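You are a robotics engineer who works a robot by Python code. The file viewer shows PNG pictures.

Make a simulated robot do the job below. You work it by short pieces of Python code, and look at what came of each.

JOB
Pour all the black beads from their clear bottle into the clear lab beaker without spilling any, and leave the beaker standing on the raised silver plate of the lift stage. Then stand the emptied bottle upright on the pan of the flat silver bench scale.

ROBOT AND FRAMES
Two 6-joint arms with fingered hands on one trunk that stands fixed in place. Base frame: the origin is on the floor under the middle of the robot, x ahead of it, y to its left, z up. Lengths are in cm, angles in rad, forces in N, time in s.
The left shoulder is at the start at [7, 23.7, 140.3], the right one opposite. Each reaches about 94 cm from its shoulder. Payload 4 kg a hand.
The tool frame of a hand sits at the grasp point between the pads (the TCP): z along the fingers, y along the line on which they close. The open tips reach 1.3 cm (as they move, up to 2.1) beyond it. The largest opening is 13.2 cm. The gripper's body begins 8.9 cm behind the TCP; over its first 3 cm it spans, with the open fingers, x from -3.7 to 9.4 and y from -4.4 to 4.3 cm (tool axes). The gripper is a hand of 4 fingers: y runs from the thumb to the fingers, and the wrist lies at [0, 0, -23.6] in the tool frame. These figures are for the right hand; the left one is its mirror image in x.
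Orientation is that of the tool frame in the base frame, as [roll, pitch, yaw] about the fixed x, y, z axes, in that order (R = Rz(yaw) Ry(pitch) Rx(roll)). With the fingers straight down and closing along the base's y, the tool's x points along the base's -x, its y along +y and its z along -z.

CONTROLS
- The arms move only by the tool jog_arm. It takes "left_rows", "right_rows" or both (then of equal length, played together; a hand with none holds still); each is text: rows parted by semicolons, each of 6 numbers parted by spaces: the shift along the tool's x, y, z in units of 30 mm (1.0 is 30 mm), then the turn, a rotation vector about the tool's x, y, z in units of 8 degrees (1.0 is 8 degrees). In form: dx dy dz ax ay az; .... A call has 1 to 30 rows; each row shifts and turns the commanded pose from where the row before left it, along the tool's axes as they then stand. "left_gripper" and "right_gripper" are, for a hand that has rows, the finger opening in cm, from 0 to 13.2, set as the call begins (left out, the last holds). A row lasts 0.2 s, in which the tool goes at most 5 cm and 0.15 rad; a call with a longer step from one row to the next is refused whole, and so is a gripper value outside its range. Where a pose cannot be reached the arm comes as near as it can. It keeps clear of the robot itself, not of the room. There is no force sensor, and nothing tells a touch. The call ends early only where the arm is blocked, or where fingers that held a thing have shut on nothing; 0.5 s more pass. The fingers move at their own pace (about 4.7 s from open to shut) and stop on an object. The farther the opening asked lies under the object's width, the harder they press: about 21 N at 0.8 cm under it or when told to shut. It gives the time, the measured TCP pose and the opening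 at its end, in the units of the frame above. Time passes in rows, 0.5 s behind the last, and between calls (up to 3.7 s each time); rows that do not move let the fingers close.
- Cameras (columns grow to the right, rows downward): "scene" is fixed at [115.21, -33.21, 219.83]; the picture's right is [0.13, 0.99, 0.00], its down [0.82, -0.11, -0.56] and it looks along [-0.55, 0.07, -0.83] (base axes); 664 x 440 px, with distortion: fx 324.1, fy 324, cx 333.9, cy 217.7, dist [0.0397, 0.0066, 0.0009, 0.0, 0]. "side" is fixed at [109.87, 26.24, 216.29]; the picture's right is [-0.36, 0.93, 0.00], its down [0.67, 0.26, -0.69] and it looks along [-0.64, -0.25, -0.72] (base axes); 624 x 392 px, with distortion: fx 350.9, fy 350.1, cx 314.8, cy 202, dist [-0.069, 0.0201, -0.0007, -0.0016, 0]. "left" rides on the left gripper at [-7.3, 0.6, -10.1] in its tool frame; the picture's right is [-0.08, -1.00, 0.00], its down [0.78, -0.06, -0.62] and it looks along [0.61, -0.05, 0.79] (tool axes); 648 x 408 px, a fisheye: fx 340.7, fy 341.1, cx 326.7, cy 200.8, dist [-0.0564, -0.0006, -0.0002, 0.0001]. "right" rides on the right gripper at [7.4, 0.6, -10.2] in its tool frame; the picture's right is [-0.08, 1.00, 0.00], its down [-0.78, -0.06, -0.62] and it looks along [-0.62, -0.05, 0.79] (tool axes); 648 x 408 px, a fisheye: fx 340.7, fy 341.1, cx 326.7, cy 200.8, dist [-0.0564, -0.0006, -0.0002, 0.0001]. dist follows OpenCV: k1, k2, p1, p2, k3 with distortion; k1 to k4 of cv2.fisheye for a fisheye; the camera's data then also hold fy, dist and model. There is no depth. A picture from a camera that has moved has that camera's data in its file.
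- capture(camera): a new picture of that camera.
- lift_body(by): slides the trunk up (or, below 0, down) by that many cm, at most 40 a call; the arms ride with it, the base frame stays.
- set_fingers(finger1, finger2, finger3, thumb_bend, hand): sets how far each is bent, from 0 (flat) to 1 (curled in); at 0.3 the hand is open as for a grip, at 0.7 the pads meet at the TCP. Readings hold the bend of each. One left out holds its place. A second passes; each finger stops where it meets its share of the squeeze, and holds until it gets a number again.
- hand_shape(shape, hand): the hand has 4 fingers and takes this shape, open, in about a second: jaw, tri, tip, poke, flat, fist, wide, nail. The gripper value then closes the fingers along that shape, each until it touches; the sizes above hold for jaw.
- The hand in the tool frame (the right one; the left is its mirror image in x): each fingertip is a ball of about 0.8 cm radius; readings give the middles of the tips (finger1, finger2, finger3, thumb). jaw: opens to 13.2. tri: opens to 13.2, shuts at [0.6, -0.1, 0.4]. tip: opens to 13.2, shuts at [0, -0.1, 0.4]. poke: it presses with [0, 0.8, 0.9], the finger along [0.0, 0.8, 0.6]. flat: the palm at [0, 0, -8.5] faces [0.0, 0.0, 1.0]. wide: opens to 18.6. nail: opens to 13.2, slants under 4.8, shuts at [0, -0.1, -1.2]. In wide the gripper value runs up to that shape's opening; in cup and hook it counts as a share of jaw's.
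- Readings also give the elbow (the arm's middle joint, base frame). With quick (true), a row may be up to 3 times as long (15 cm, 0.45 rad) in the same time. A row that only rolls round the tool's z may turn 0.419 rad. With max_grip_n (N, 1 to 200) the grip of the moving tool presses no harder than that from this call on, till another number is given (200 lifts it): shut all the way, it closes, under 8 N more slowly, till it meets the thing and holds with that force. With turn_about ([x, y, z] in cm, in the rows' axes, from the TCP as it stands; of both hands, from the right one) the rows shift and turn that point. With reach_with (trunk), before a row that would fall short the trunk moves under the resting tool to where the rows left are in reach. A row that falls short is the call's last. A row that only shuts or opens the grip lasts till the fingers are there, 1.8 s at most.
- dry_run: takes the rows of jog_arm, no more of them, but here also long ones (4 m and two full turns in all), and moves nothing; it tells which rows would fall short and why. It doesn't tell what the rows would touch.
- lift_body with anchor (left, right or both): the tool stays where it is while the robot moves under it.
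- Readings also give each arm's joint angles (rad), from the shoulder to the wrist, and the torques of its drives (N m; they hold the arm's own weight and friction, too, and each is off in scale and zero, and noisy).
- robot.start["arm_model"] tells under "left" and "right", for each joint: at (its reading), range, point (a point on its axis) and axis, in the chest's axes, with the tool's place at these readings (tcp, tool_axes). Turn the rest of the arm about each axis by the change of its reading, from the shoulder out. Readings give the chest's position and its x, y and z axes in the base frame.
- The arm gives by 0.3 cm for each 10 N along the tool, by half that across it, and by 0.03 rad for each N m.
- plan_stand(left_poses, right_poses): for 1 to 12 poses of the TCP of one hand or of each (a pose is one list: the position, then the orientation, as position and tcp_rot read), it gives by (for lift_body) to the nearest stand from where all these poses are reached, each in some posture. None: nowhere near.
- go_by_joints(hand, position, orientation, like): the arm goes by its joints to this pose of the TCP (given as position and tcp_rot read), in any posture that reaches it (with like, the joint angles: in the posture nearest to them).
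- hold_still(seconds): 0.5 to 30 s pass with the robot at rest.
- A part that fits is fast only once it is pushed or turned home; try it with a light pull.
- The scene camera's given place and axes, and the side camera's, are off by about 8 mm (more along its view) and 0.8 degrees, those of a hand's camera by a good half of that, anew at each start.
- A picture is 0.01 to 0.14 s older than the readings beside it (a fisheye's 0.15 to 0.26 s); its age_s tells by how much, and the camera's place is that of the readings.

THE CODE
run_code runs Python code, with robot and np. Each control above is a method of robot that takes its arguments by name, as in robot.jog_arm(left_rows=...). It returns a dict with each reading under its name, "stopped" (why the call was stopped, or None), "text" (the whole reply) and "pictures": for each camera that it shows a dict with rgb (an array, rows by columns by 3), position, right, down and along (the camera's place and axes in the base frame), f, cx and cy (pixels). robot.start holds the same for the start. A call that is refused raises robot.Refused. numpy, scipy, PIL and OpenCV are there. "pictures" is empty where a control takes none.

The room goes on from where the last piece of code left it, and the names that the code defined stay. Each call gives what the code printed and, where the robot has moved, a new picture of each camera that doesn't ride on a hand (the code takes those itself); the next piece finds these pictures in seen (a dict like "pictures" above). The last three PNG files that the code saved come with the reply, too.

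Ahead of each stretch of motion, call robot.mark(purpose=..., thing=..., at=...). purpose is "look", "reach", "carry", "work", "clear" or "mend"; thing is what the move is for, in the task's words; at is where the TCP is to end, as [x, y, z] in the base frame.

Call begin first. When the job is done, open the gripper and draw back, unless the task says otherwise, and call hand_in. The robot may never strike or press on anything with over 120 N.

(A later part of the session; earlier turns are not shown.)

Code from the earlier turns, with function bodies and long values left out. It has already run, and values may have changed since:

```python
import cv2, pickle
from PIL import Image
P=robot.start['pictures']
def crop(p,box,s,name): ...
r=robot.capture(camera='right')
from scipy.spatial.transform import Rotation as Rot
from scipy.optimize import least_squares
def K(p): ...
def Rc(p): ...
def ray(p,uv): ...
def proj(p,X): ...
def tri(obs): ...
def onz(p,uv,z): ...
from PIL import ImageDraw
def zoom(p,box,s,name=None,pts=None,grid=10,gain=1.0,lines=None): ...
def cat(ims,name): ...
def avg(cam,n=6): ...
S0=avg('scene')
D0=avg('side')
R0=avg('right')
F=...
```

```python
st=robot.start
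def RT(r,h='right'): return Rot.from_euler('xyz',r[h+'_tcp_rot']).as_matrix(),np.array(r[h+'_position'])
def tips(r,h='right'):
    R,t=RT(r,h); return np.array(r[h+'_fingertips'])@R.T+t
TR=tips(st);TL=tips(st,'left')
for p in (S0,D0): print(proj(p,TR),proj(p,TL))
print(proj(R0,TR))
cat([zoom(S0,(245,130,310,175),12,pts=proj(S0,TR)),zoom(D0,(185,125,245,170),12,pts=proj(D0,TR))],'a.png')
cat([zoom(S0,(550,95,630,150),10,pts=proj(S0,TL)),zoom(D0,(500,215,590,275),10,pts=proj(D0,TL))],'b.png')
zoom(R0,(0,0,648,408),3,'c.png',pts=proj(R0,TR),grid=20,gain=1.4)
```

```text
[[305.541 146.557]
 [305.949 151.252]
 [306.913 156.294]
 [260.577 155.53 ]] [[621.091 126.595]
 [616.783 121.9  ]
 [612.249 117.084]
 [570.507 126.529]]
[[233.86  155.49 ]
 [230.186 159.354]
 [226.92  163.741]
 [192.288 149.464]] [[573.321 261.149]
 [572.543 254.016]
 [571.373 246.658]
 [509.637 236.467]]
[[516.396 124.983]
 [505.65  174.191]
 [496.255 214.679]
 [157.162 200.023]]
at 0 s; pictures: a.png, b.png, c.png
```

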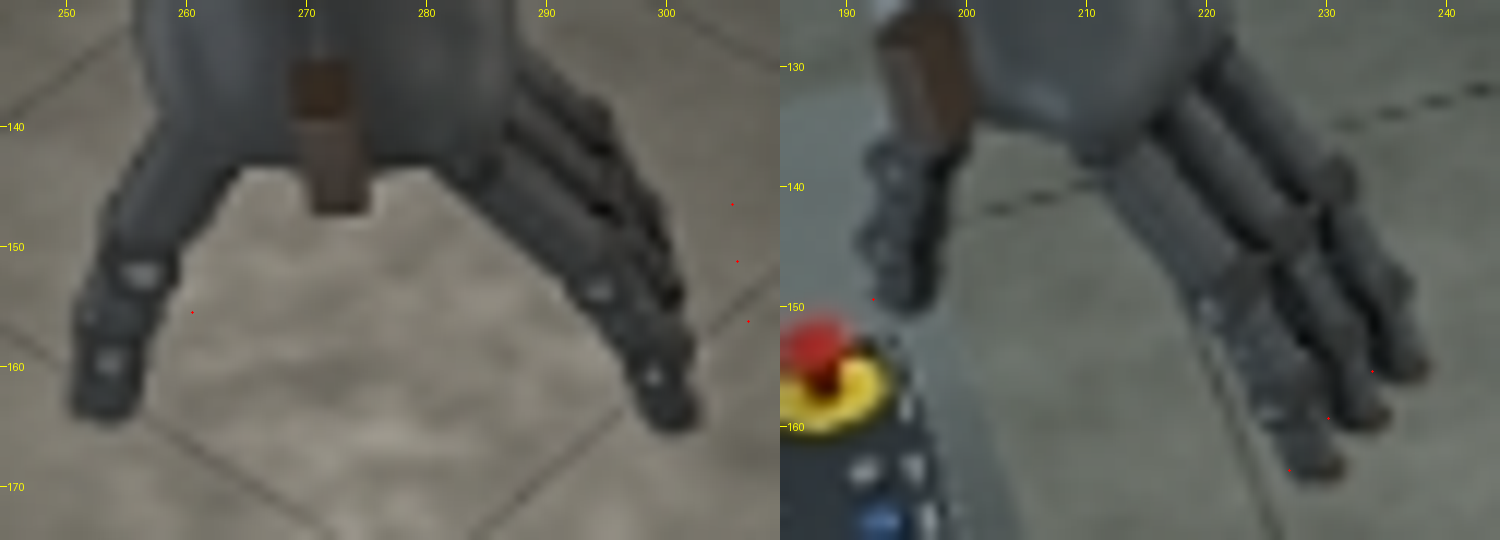

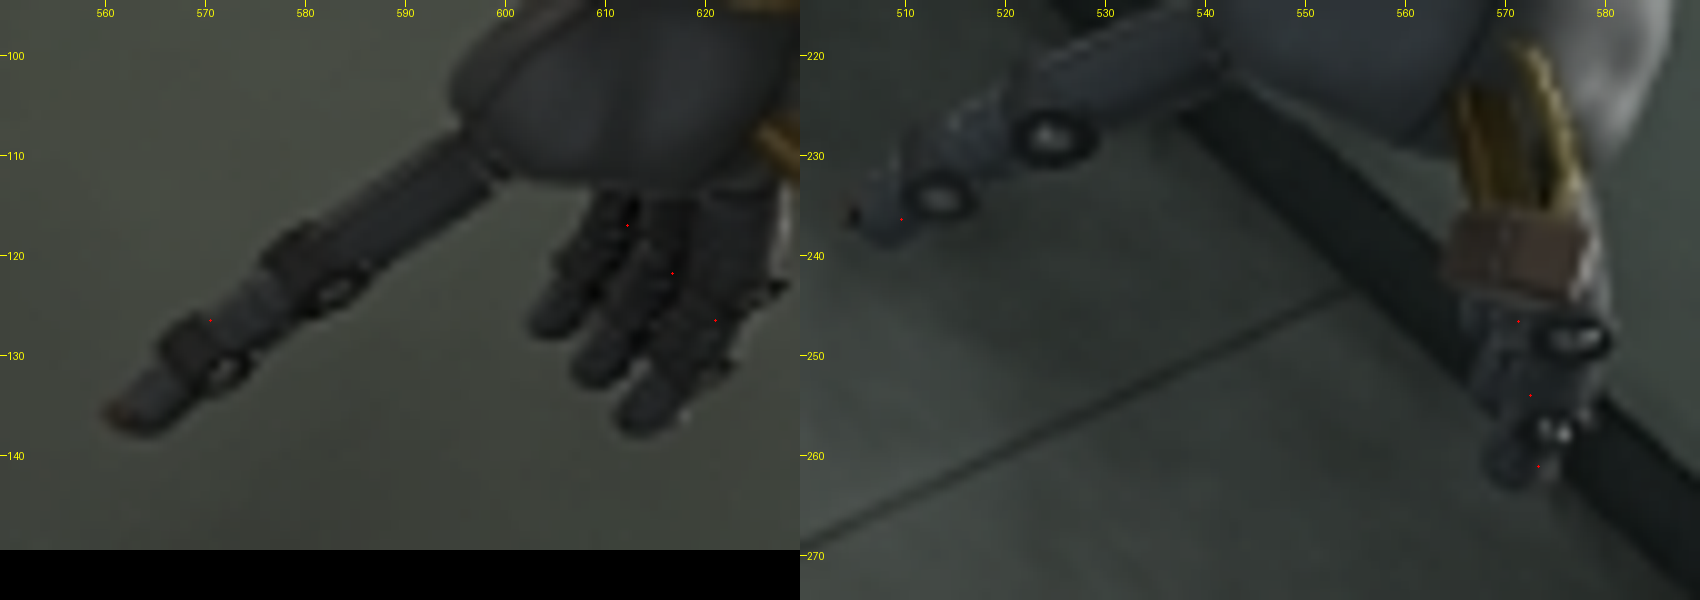

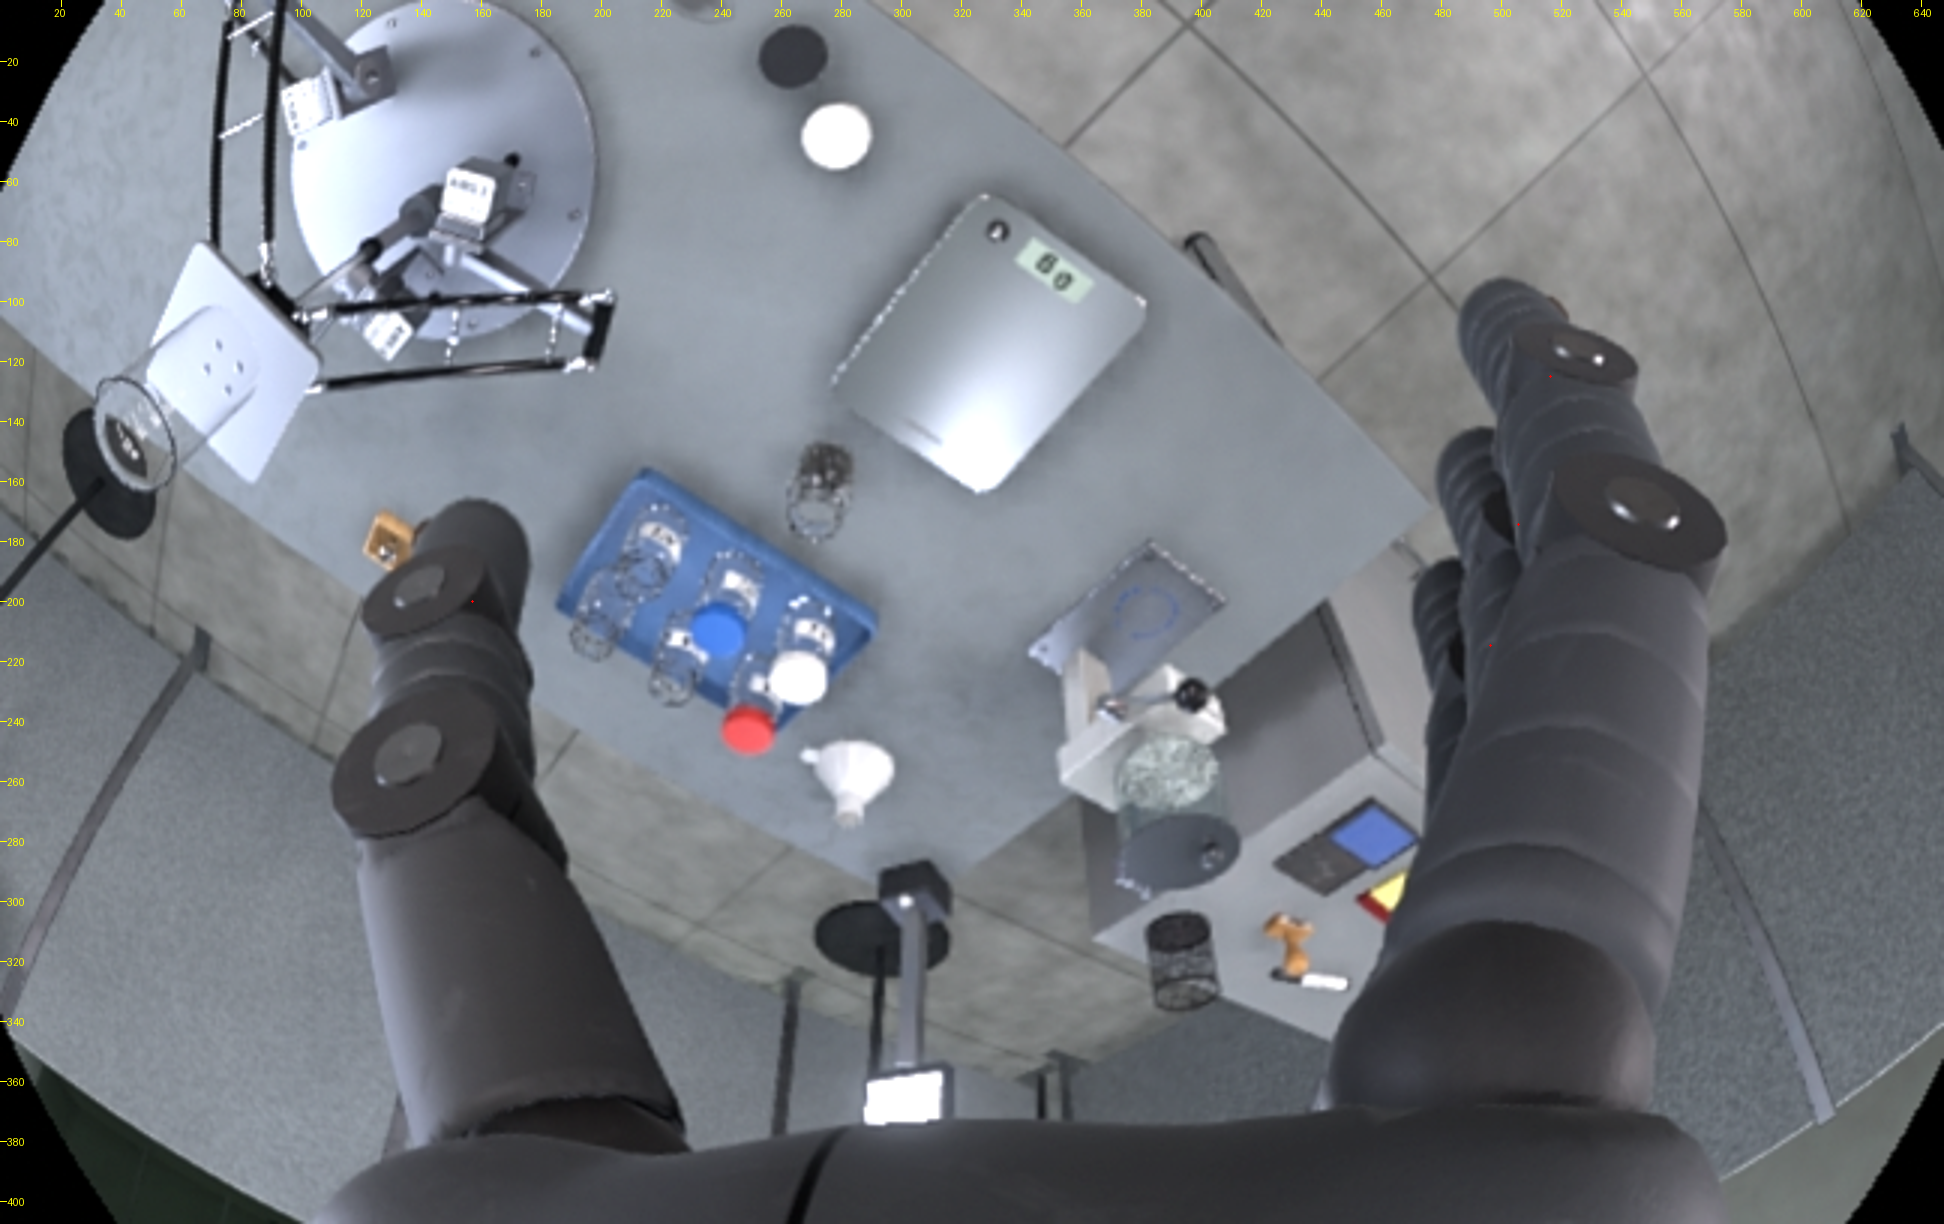

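```python
F.update({
'blk':[(266.3,257),(217.4,251.2),(263.8,18.4)],
'wht':[(271.7,268.4),(213.8,263.3),(278.2,44.9)],
'bluecap':[(228.7,360.5),(121.8,317),(238.5,211.2)],
'whtcap':[(245.1,376.2),(123.3,336.3),(265.2,226.8)],
'redcap':[(226.2,399.5),(98.7,345.7),(248.6,244.3)],
})
for k in ['sc1','sc2','sc3','sc4','botbase']: pass
views={'S0':('scene',S0,None),'D0':('side',D0,None),'R0':('right',R0,None)}
obs={k:dict(zip(['S0','D0','R0'],v)) for k,v in F.items()}
wts={k:0.4 for k in ['sc1','sc2','sc3','sc4','botbase','mouth']}
known=[('S0',TR[3],(253.2,161.8),1),('S0',TR[2],(300,162.8),1),('S0',TL[3],(564,135.3),1),('S0',TL[0],(613.6,135.5),1),('S0',TL[1],(609.3,130.7),1),('S0',TL[2],(604.8,125.8),1),
('D0',TR[3],(194.8,148),1),('D0',TR[0],(236,154),1),('D0',TR[1],(232.5,158),1),('D0',TR[2],(228.8,162.2),1),('D0',TL[3],(508.5,236.2),1),('D0',TL[0],(571.2,260.3),1),
('R0',TR[3],(157,184.5),.15),('R0',TR[0],(504,112),.15)]
def corr(p,e):
    q=dict(p);R=Rc(p);q['position']=p['position']+R@e[:3];R2=R@Rot.from_rotvec(e[3:]).as_matrix()
    q['right'],q['down'],q['along']=R2.T;return q
CI={'scene':0,'side':1,'right':2}
zfix={}
def BA(verbose=True):
    global E,PT
    names=list(obs)
    X0=[tri([(views[v][1],uv) for v,uv in obs[n].items()])[0] for n in names]
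    def res(x,pr=False):
        E=x[:18].reshape(3,6);X=x[18:].reshape(-1,3);r=[]
        for i,s in enumerate([1,1,.55]):
            r+=list(E[i,:3]/(np.array([.6,.6,1.0])*s))+list(E[i,3:]/(np.radians(.65)*s))
        C={v:corr(views[v][1],E[CI[views[v][0]]]) for v in views}
        for n,Xn in zip(names,X):
            ee=[]
            for v,uv in obs[n].items():
                e=proj(C[v],Xn)[0]-uv; r+=list(e*wts.get(n,1)/0.4); ee.append((v,np.round(e,1).tolist()))
            if n in zfix: r.append((Xn[2]-zfix[n])/0.1)
            if pr: print(n,Xn,ee)
        for v,Xk,uv,w in known:
            e=proj(C[v],Xk)[0]-uv; r+=list(e*w/0.6)
            if pr: print('known',v,e)
        return np.array(r)
    s=least_squares(res,np.r_[np.zeros(18),np.ravel(X0)],x_scale='jac')
    E=s.x[:18].reshape(3,6);PT=dict(zip(names,s.x[18:].reshape(-1,3)))
    if verbose: res(s.x,True)
    print(E[:,:3],np.degrees(E[:,3:]),s.cost)
BA()
def C(p,cam): return corr(p,E[CI[cam]])
for uv in [(395,8.5),(477.5,92.5),(547.5,25.5)]:
    X=onz(C(R0,'right'),uv,0);print(X,proj(C(S0,'scene'),X),proj(C(D0,'side'),X))
zoom(S0,(0,0,664,440),3,'a.png',grid=20,gain=1.6)
zoom(D0,(0,0,624,392),3,'b.png',grid=20,gain=1.6)
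```

```text
mouth [ 72.482 -55.374  86.857] [('S0', [0.2, 0.2]), ('D0', [-0.4, -0.3]), ('R0', [0.2, -0.2])]
botbase [ 72.481 -55.448  78.47 ] [('S0', [-0.0, 0.1]), ('D0', [0.2, -0.0]), ('R0', [-0.1, 0.1])]
beakrim [ 41.765 -84.372 119.219] [('S0', [0.3, 0.4]), ('D0', [0.2, 0.1]), ('R0', [-0.4, 0.0])]
h1 [ 41.041 -84.281 110.104] [('S0', [-0.1, -0.1]), ('D0', [-0.1, -0.0]), ('R0', [0.1, -0.0])]
h2 [ 42.859 -83.181 110.037] [('S0', [0.0, -0.1]), ('D0', [-0.1, 0.0]), ('R0', [0.0, -0.0])]
h3 [ 44.015 -84.947 109.997] [('S0', [-0.1, -0.2]), ('D0', [-0.1, 0.2]), ('R0', [0.1, -0.0])]
h4 [ 42.244 -86.109 110.103] [('S0', [0.1, -0.2]), ('D0', [-0.3, 0.2]), ('R0', [0.0, -0.1])]
btn [ 52.188 -39.197  79.817] [('S0', [-0.0, 0.1]), ('D0', [0.1, -0.1]), ('R0', [-0.0, 0.0])]
lcd [ 55.846 -35.053  79.608] [('S0', [-0.1, 0.2]), ('D0', [0.0, -0.2]), ('R0', [0.1, -0.0])]
sc1 [ 48.838 -39.728  79.695] [('S0', [0.2, 0.1]), ('D0', [-1.3, -0.1]), ('R0', [0.5, -0.4])]
sc2 [ 59.681 -27.474  78.92 ] [('S0', [-0.2, -0.7]), ('D0', [0.2, 0.6]), ('R0', [-0.2, 0.2])]
sc3 [ 76.146 -42.079  79.49 ] [('S0', [-0.1, -0.2]), ('D0', [-0.9, 0.0]), ('R0', [0.5, -0.3])]
sc4 [ 64.696 -54.234  79.33 ] [('S0', [-0.1, -0.5]), ('D0', [1.0, 0.7]), ('R0', [-0.6, 0.4])]
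blk [ 36.844 -52.836  79.249] [('S0', [-0.1, -0.0]), ('D0', [0.0, 0.0]), ('R0', [0.0, 0.0])]
wht [ 43.505 -50.381  79.641] [('S0', [-0.1, 0.1]), ('D0', [0.2, -0.1]), ('R0', [-0.0, 0.1])]
bluecap [ 83.055 -66.015  87.527] [('S0', [0.0, 0.1]), ('D0', [0.1, -0.1]), ('R0', [-0.0, 0.0])]
whtcap [ 89.097 -59.942  87.416] [('S0', [-0.1, -0.2]), ('D0', [-0.0, 0.2]), ('R0', [-0.0, 0.0])]
redcap [ 95.562 -66.208  87.299] [('S0', [0.0, 0.1]), ('D0', [-0.0, -0.1]), ('R0', [0.0, -0.0])]
known S0 [-0.018  0.007]
known S0 [0.352 0.04 ]
known S0 [-0.079 -0.41 ]
known S0 [ 0.008 -0.1  ]
known S0 [-0.006 -0.003]
known S0 [-0.04   0.075]
known D0 [ 0.162 -0.188]
known D0 [0.046 0.032]
known D0 [-0.112 -0.17 ]
known D0 [ 0.331 -0.052]
known D0 [-0.125 -0.315]
known D0 [0.08  0.449]
known R0 [1.251 3.581]
known R0 [-1.157  0.97 ]
[[ 0.454 -0.822  1.565]
 [ 0.207  0.248 -1.072]
 [ 0.198  0.559 -0.575]] [[ 0.871  0.874 -0.162]
 [-0.103 -0.274 -0.399]
 [-0.044  0.196  0.232]] 16.797097765393215
[44.38 -9.    0.  ] [[349.736 314.179]] [[299.977 359.313]]
[86.337 34.493  0.   ] [[431.065 373.113]] [[345.929 468.566]]
[44.073 75.753  0.   ] [[469.295 298.511]] [[441.126 414.82 ]]
at 0 s; pictures: a.png, b.png
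```

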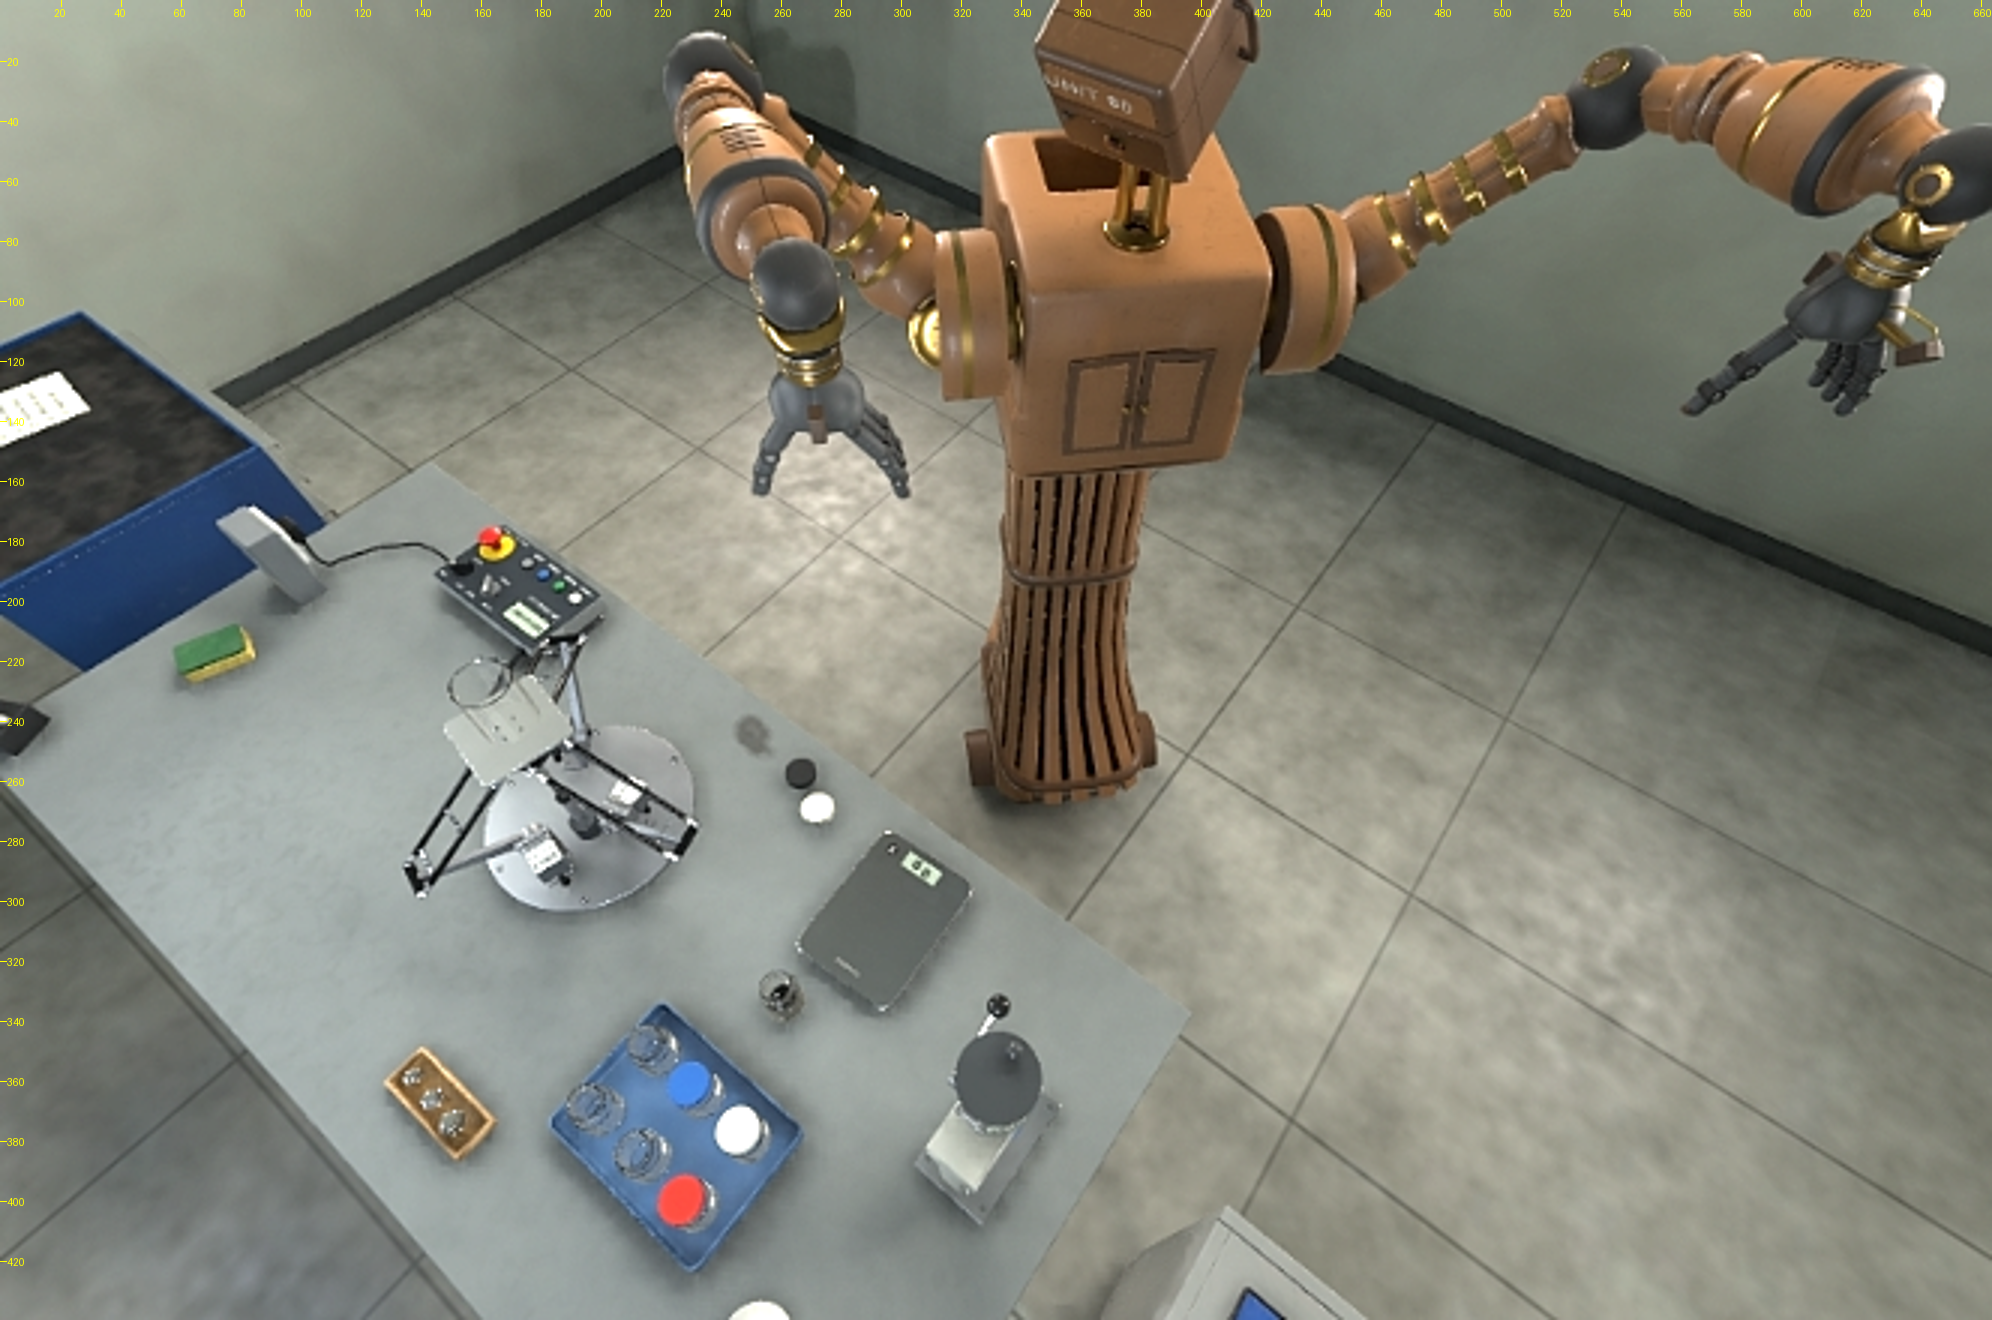

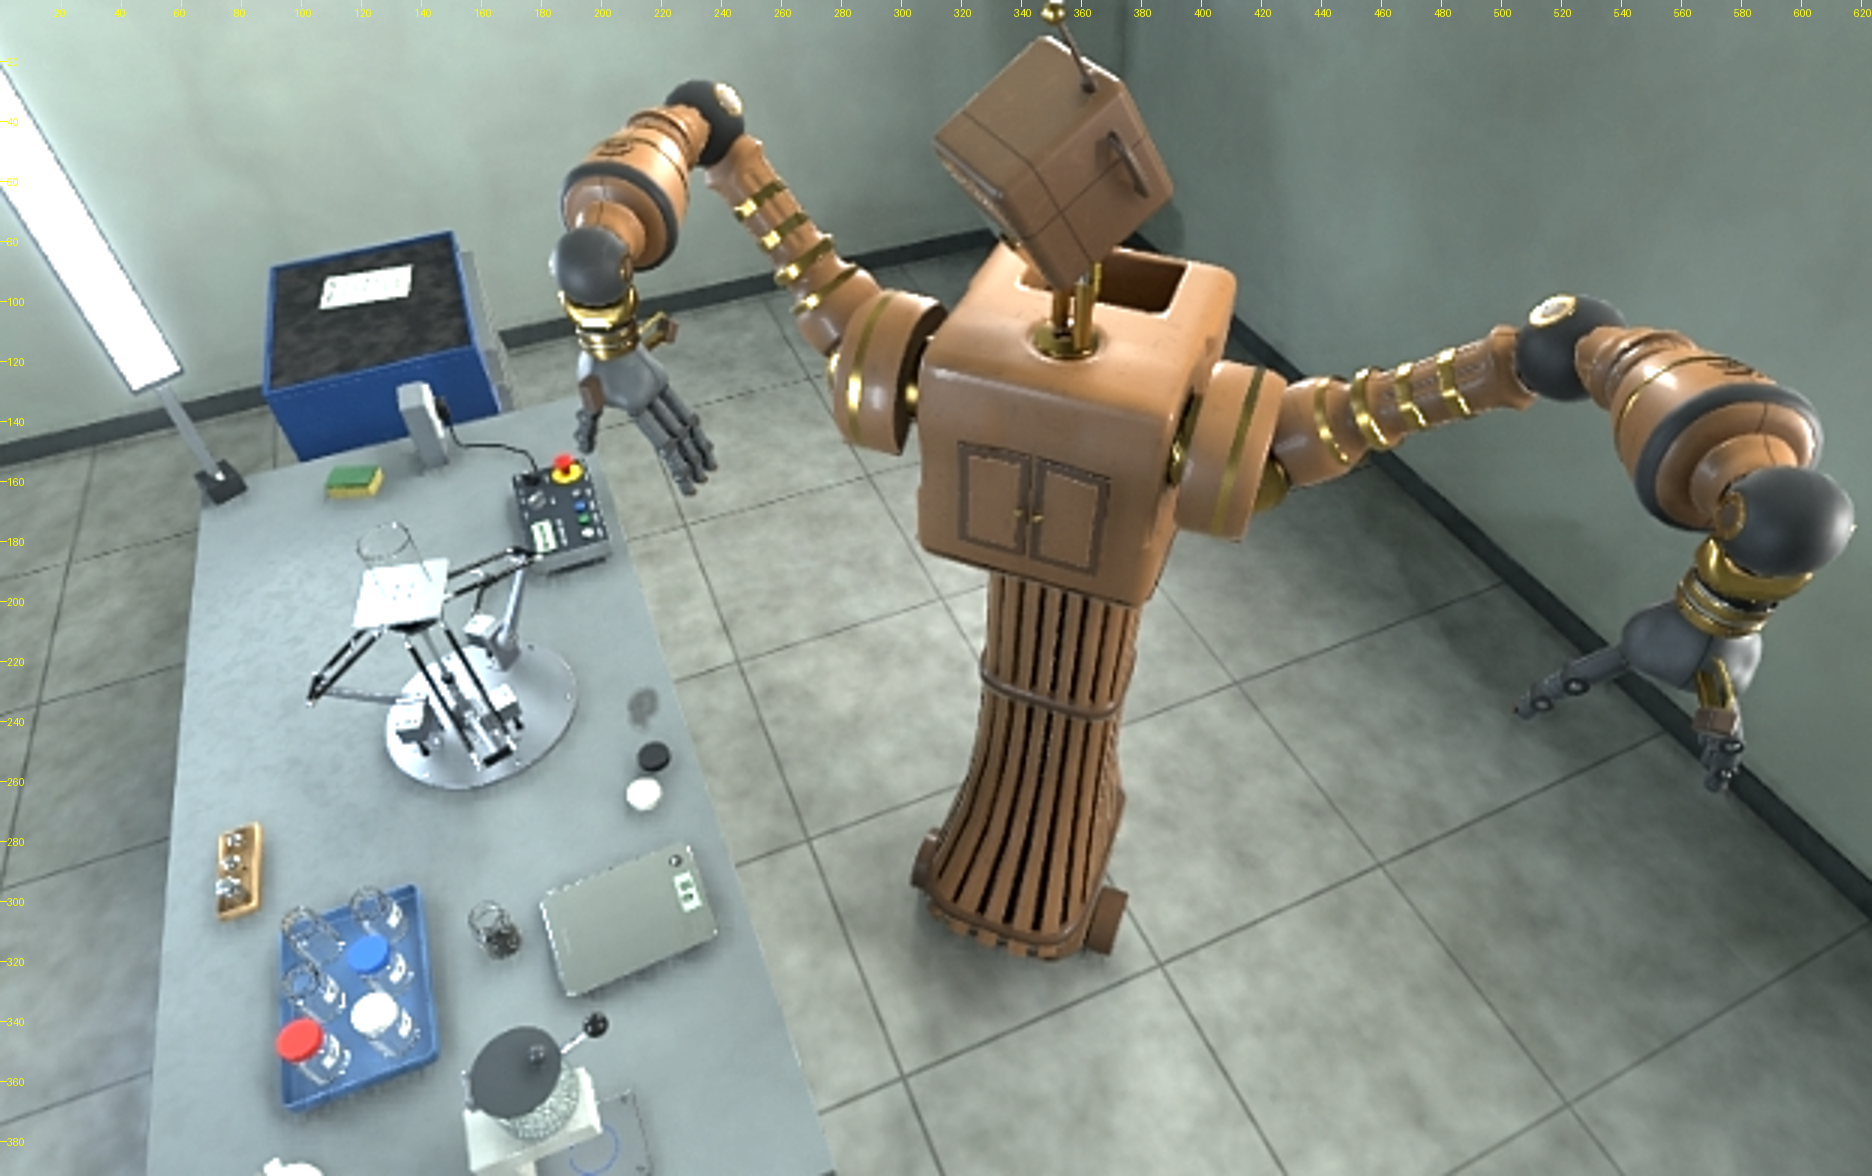

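```python
fl={'fA':{'R0':(395,8.5),'D0':(300.5,358)},'fB':{'R0':(477.5,92.5),'S0':(430,372.5)},'fC':{'R0':(547.5,25.5),'S0':(469.7,298.3)},
'fD':{'S0':(395.5,252),'D0':(387,321.3)},'fE':{'S0':(432,201.3),'D0':(460.5,288)},'fF':{'S0':(501.7,239.3),'D0':(523,367.5)},'fG':{'S0':(280,179),'D0':(246,220.3)},'fH':{'S0':(232.3,149.7),'D0':(229.5,178)},
'tcorner':{'S0':(396.5,337.5),'R0':(476,168.5)},'knob':{'S0':(332.5,335),'D0':(198,341.3),'R0':(396.5,231)},'estop':{'S0':(163,178.5),'D0':(187,153)},'wbtn':{'S0':(191.3,199),'D0':(195.5,177)}}
ims=[]
for n,o in fl.items():
    for v,uv in o.items():
        u,w=int(uv[0]),int(uv[1]); im=zoom(views[v][1],(u-12,w-12,u+12,w+12),9,pts=[uv],gain=1.7,grid=5);ImageDraw.Draw(im).text((100,200),n+v,fill='cyan');ims.append(im)
o=Image.new('RGB',(216*8,216*3))
for i,im in enumerate(ims):o.paste(im,(216*(i%8),216*(i//8)))
o.save('a.png')
```

```text
at 0 s; pictures: a.png
```

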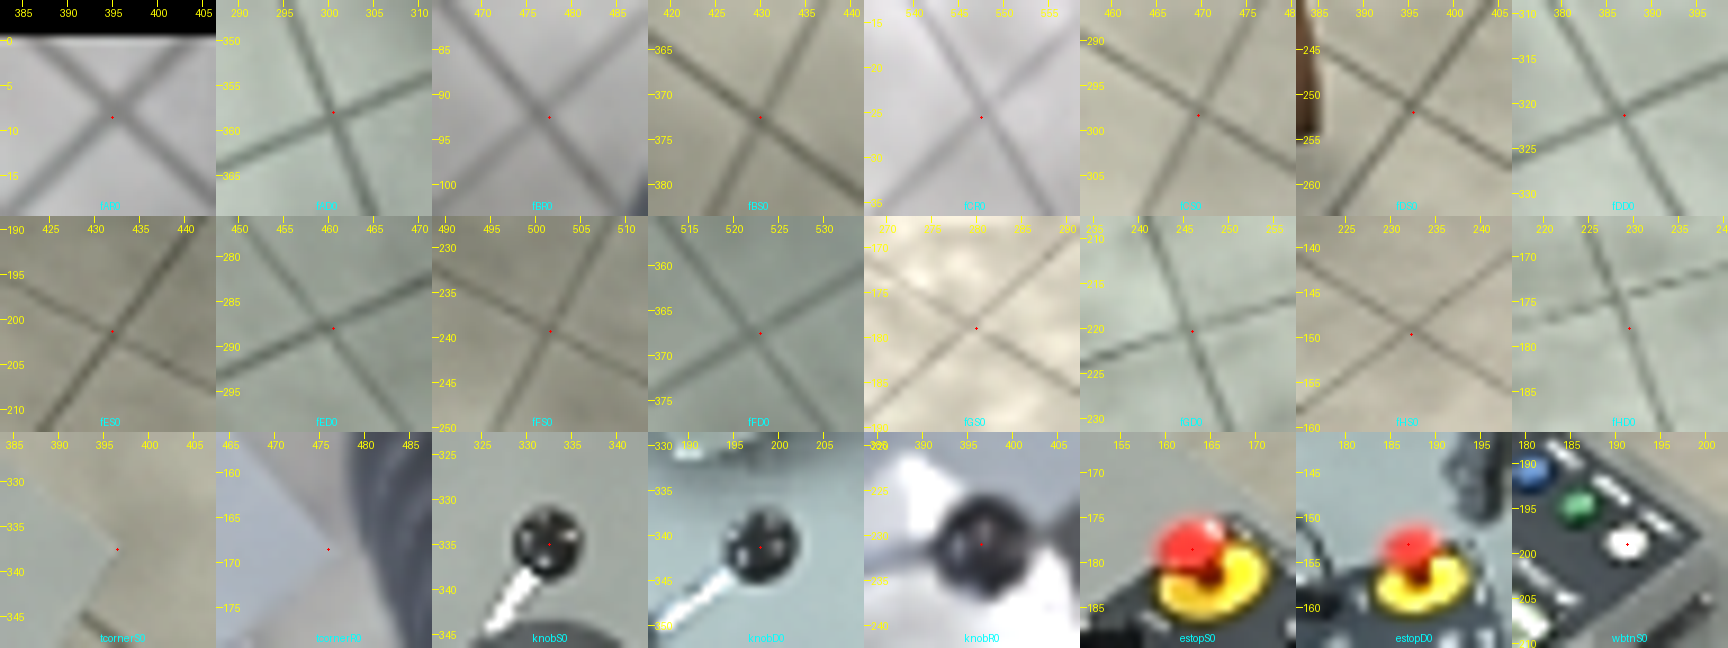

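```python
fl={'fA':{'R0':(395.3,8.0),'D0':(300.6,358.7)},'fB':{'R0':(476.8,92.1),'S0':(429.9,372.8)},'fC':{'R0':(547.7,25.3),'S0':(469.7,297.8)},
'fD':{'S0':(395.1,251.6),'D0':(387,321.2)},'fE':{'S0':(432,201.6),'D0':(460.1,287.9)},'fF':{'S0':(501.7,239.1),'D0':(522.3,367.0)},'fG':{'S0':(279.7,178.6),'D0':(245.9,220.0)},'fH':{'S0':(232.3,149.1),'D0':(228.3,174.5)},
'tcorner':{'S0':(396.6,337.6),'R0':(476.5,168.7)},'knob':{'S0':(332.5,335),'D0':(198.2,341.2),'R0':(396.7,231.2)},'estop':{'S0':(162.9,178.3),'D0':(187.2,153.2)}}
obs.update(fl)
for n in fl:
    if n[0]=='f': zfix[n]=0
BA()
Sc,Dc,Rr=C(S0,'scene'),C(D0,'side'),C(R0,'right')
for n,v in {'disp top':[(332.5,359),(171.5,356.5),(393,284)],'elbow1a':[(230.5,274.5),(170,249.5),(202,98)],'elbow1b':[(225,285.5),(160,255),(194,122)],
'plate1':[(176,224),(149,185.5),(66,79)],'plate2':[(191.5,244.5),(146.5,205.5),(107,120.5)],'plate3':[(161,263),(117.3,208.7),(84,161.5)],'tray1':[(220.5,333.7),(138,294.5),(215,155)],'tray2':[(267.5,377),(146,351),(293,207)]}.items():
    print(n,tri(list(zip([Sc,Dc,Rr],v))))
for n,v in {'elbow2':[(193,213),(179,185.5)],'elbow3':[(138,293),(104.5,229.5)],'stain':[(250,244),(213.8,234.5)],'block':[(272,141),(196.5,130.5)],'plate4':[(146.5,242),(121.7,189)]}.items():
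    print(n,tri(list(zip([Sc,Dc],v))))
def circ(c,r,n=40): 
    a=np.linspace(0,2*np.pi,n,endpoint=False);return np.array(c)+r*np.stack([np.cos(a),np.sin(a),0*a],1)
bk=np.r_[circ(PT['beakrim'],3.6),circ([*PT['beakrim'][:2],PT['h1'][2]],3.4)]
cat([zoom(S0,(140,205,200,275),10,pts=proj(Sc,bk)),zoom(D0,(105,160,165,230),10,pts=proj(Dc,bk)),zoom(R0,(20,70,120,175),7,pts=proj(Rr,bk))],'b.png')
bt=np.r_[circ(PT['mouth'],1.9,20),circ([*PT['mouth'][:2],77.5],2.5,20)]
cat([zoom(S0,(240,310,285,355),12,pts=proj(Sc,bt)),zoom(D0,(145,290,190,335),12,pts=proj(Dc,bt)),zoom(R0,(250,140,295,185),12,pts=proj(Rr,bt))],'a.png')
```

```text
mouth [ 73.285 -54.596  86.51 ] [('S0', [-0.3, -1.6]), ('D0', [-0.8, 1.3]), ('R0', [0.2, -0.0])]
botbase [ 73.605 -54.473  77.903] [('S0', [-0.2, -2.4]), ('D0', [-0.9, 2.0]), ('R0', [-0.0, 0.1])]
beakrim [ 40.685 -83.233 117.126] [('S0', [1.3, -0.0]), ('D0', [-1.7, -0.2]), ('R0', [-0.2, -0.3])]
h1 [ 40.237 -83.055 107.77 ] [('S0', [1.0, -1.2]), ('D0', [-2.7, 0.2]), ('R0', [0.4, -0.4])]
h2 [ 42.091 -81.986 107.831] [('S0', [1.1, -1.2]), ('D0', [-2.5, 0.3]), ('R0', [0.3, -0.4])]
h3 [ 43.176 -83.785 107.77 ] [('S0', [1.1, -1.4]), ('D0', [-2.7, 0.4]), ('R0', [0.3, -0.4])]
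h4 [ 41.366 -84.911 107.758] [('S0', [1.3, -1.5]), ('D0', [-3.0, 0.4]), ('R0', [0.3, -0.4])]
btn [ 53.931 -37.528  79.183] [('S0', [0.6, -1.3]), ('D0', [-0.4, 1.0]), ('R0', [-0.3, 0.1])]
lcd [ 57.725 -33.531  79.326] [('S0', [0.2, -1.0]), ('D0', [-0.1, 0.8]), ('R0', [-0.2, 0.1])]
sc1 [ 50.578 -37.924  78.903] [('S0', [0.9, -1.4]), ('D0', [-2.0, 1.1]), ('R0', [0.2, -0.4])]
sc2 [ 61.828 -26.121  79.134] [('S0', [-0.3, -1.7]), ('D0', [0.6, 1.3]), ('R0', [-0.4, 0.4])]
sc3 [ 77.662 -41.281  79.716] [('S0', [-1.1, -1.8]), ('D0', [-0.6, 1.6]), ('R0', [0.5, 0.0])]
sc4 [ 65.867 -53.008  78.529] [('S0', [0.1, -2.6]), ('D0', [-0.2, 2.4]), ('R0', [-0.6, 0.4])]
blk [ 38.077 -50.684  76.974] [('S0', [1.4, -2.1]), ('D0', [-1.9, 1.8]), ('R0', [-0.3, -0.2])]
wht [ 44.858 -48.429  77.955] [('S0', [1.1, -1.8]), ('D0', [-1.3, 1.5]), ('R0', [-0.3, -0.1])]
bluecap [ 83.416 -65.625  87.061] [('S0', [-0.4, -2.6]), ('D0', [-1.2, 2.2]), ('R0', [0.1, 0.1])]
whtcap [ 89.623 -59.752  87.445] [('S0', [-1.2, -2.8]), ('D0', [-0.4, 2.7]), ('R0', [0.2, 0.3])]
redcap [ 95.884 -66.259  87.22 ] [('S0', [-1.0, -3.5]), ('D0', [-1.3, 3.2]), ('R0', [0.3, 0.2])]
fA [48.503 -3.566 -0.025] [('R0', [1.7, -1.1]), ('D0', [-2.5, 0.3])]
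fB [94.289 37.6   -0.041] [('R0', [-0.8, 1.0]), ('S0', [0.7, -1.2])]
fC [52.574 80.594  0.061] [('R0', [-2.4, -0.3]), ('S0', [2.3, -0.7])]
fD [ 8.875 40.266 -0.097] [('S0', [5.7, -4.3]), ('D0', [-5.6, 1.2])]
fE [-32.429  84.712  -0.13 ] [('S0', [8.3, -4.6]), ('D0', [-7.5, 0.7])]
fF [ 10.218 127.731  -0.15 ] [('S0', [8.7, -2.4]), ('D0', [-6.6, -0.9])]
fG [-50.633 -63.436   0.305] [('S0', [-18.9, 17.3]), ('D0', [23.8, -5.8])]
fH [ -90.474 -100.143    0.248] [('S0', [-16.0, 13.0]), ('D0', [20.9, -3.2])]
tcorner [84.122  1.446 79.3  ] [('S0', [-1.1, 0.6]), ('R0', [0.9, -0.2])]
knob [ 83.528 -27.208 100.55 ] [('S0', [-3.1, 1.4]), ('D0', [3.8, -0.2]), ('R0', [-0.0, 1.0])]
estop [ -27.625 -110.817   64.736] [('S0', [0.4, -4.1]), ('D0', [-2.0, 4.1])]
known S0 [-3.371  2.297]
known S0 [-1.611  2.828]
known S0 [1.809 4.445]
known S0 [1.545 5.392]
known S0 [1.848 4.959]
known S0 [2.135 4.502]
known D0 [ 1.702 -2.997]
known D0 [ 3.722 -2.583]
known D0 [ 4.012 -2.613]
known D0 [ 4.921 -2.316]
known D0 [ 0.89  -5.849]
known D0 [-5.354 -7.959]
known R0 [-14.118  23.426]
known R0 [-4.07  -0.351]
[[ -1.218  -9.946   2.744]
 [-11.41   -2.736  -2.565]
 [  0.639  -0.203   0.143]] [[-3.435  2.073 -0.604]
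 [-2.077  4.589  0.354]
 [-1.286  0.239  3.123]] 9436.60676113018
disp top (array([ 92.361, -29.   , 108.995]), [array([-4.4,  2. ]), array([ 5.3, -0.3]), array([1.1, 2.6])])
elbow1a (array([ 50.383, -64.758,  89.141]), [array([ 1., -1.]), array([-1.2,  0.8]), array([-0.7, -0.4])])
elbow1b (array([ 54.976, -67.008,  90.081]), [array([ 0.2, -1.8]), array([-2.3,  0.9]), array([ 2.4, -1.3])])
plate1 (array([ 33.375, -81.904, 107.051]), [array([ 1.4, -1.2]), array([-2.3,  0.3]), array([ 1. , -1.7])])
plate2 (array([ 43.616, -75.417, 107.41 ]), [array([ 0.6, -1. ]), array([-1.8,  0.1]), array([ 1.7, -1.4])])
plate3 (array([ 49.865, -85.313, 107.724]), [array([ 1.4, -1.7]), array([-2.3,  0.7]), array([ 0.5, -1.1])])
tray1 (array([ 70.806, -70.869,  78.218]), [array([ 1. , -3.4]), array([-1.4,  2.8]), array([-1.5,  0.8])])
tray2 (array([ 90.176, -52.453,  79.997]), [array([-0.8, -3.3]), array([-0.9,  2.9]), array([0.4, 0.7])])
elbow2 (array([ 14.675, -83.614,  87.003]), [array([ 0.4, -2.9]), array([-1.6,  2.3])])
elbow3 (array([  49.3  , -104.848,   81.995]), [array([ 1.2, -4. ]), array([-2.6,  2.7])])
stain (array([ 26.485, -59.911,  70.748]), [array([ 0.4, -2.7]), array([-1.5,  2.2])])
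block (array([ 44.539, -38.576, 158.289]), [array([0.1, 5.3]), array([ 1.6, -4.4])])
plate4 (array([ 37.4  , -94.335, 103.206]), [array([ 0.5, -2.4]), array([-1.3,  1.7])])
at 0 s; pictures: b.png, a.png
```

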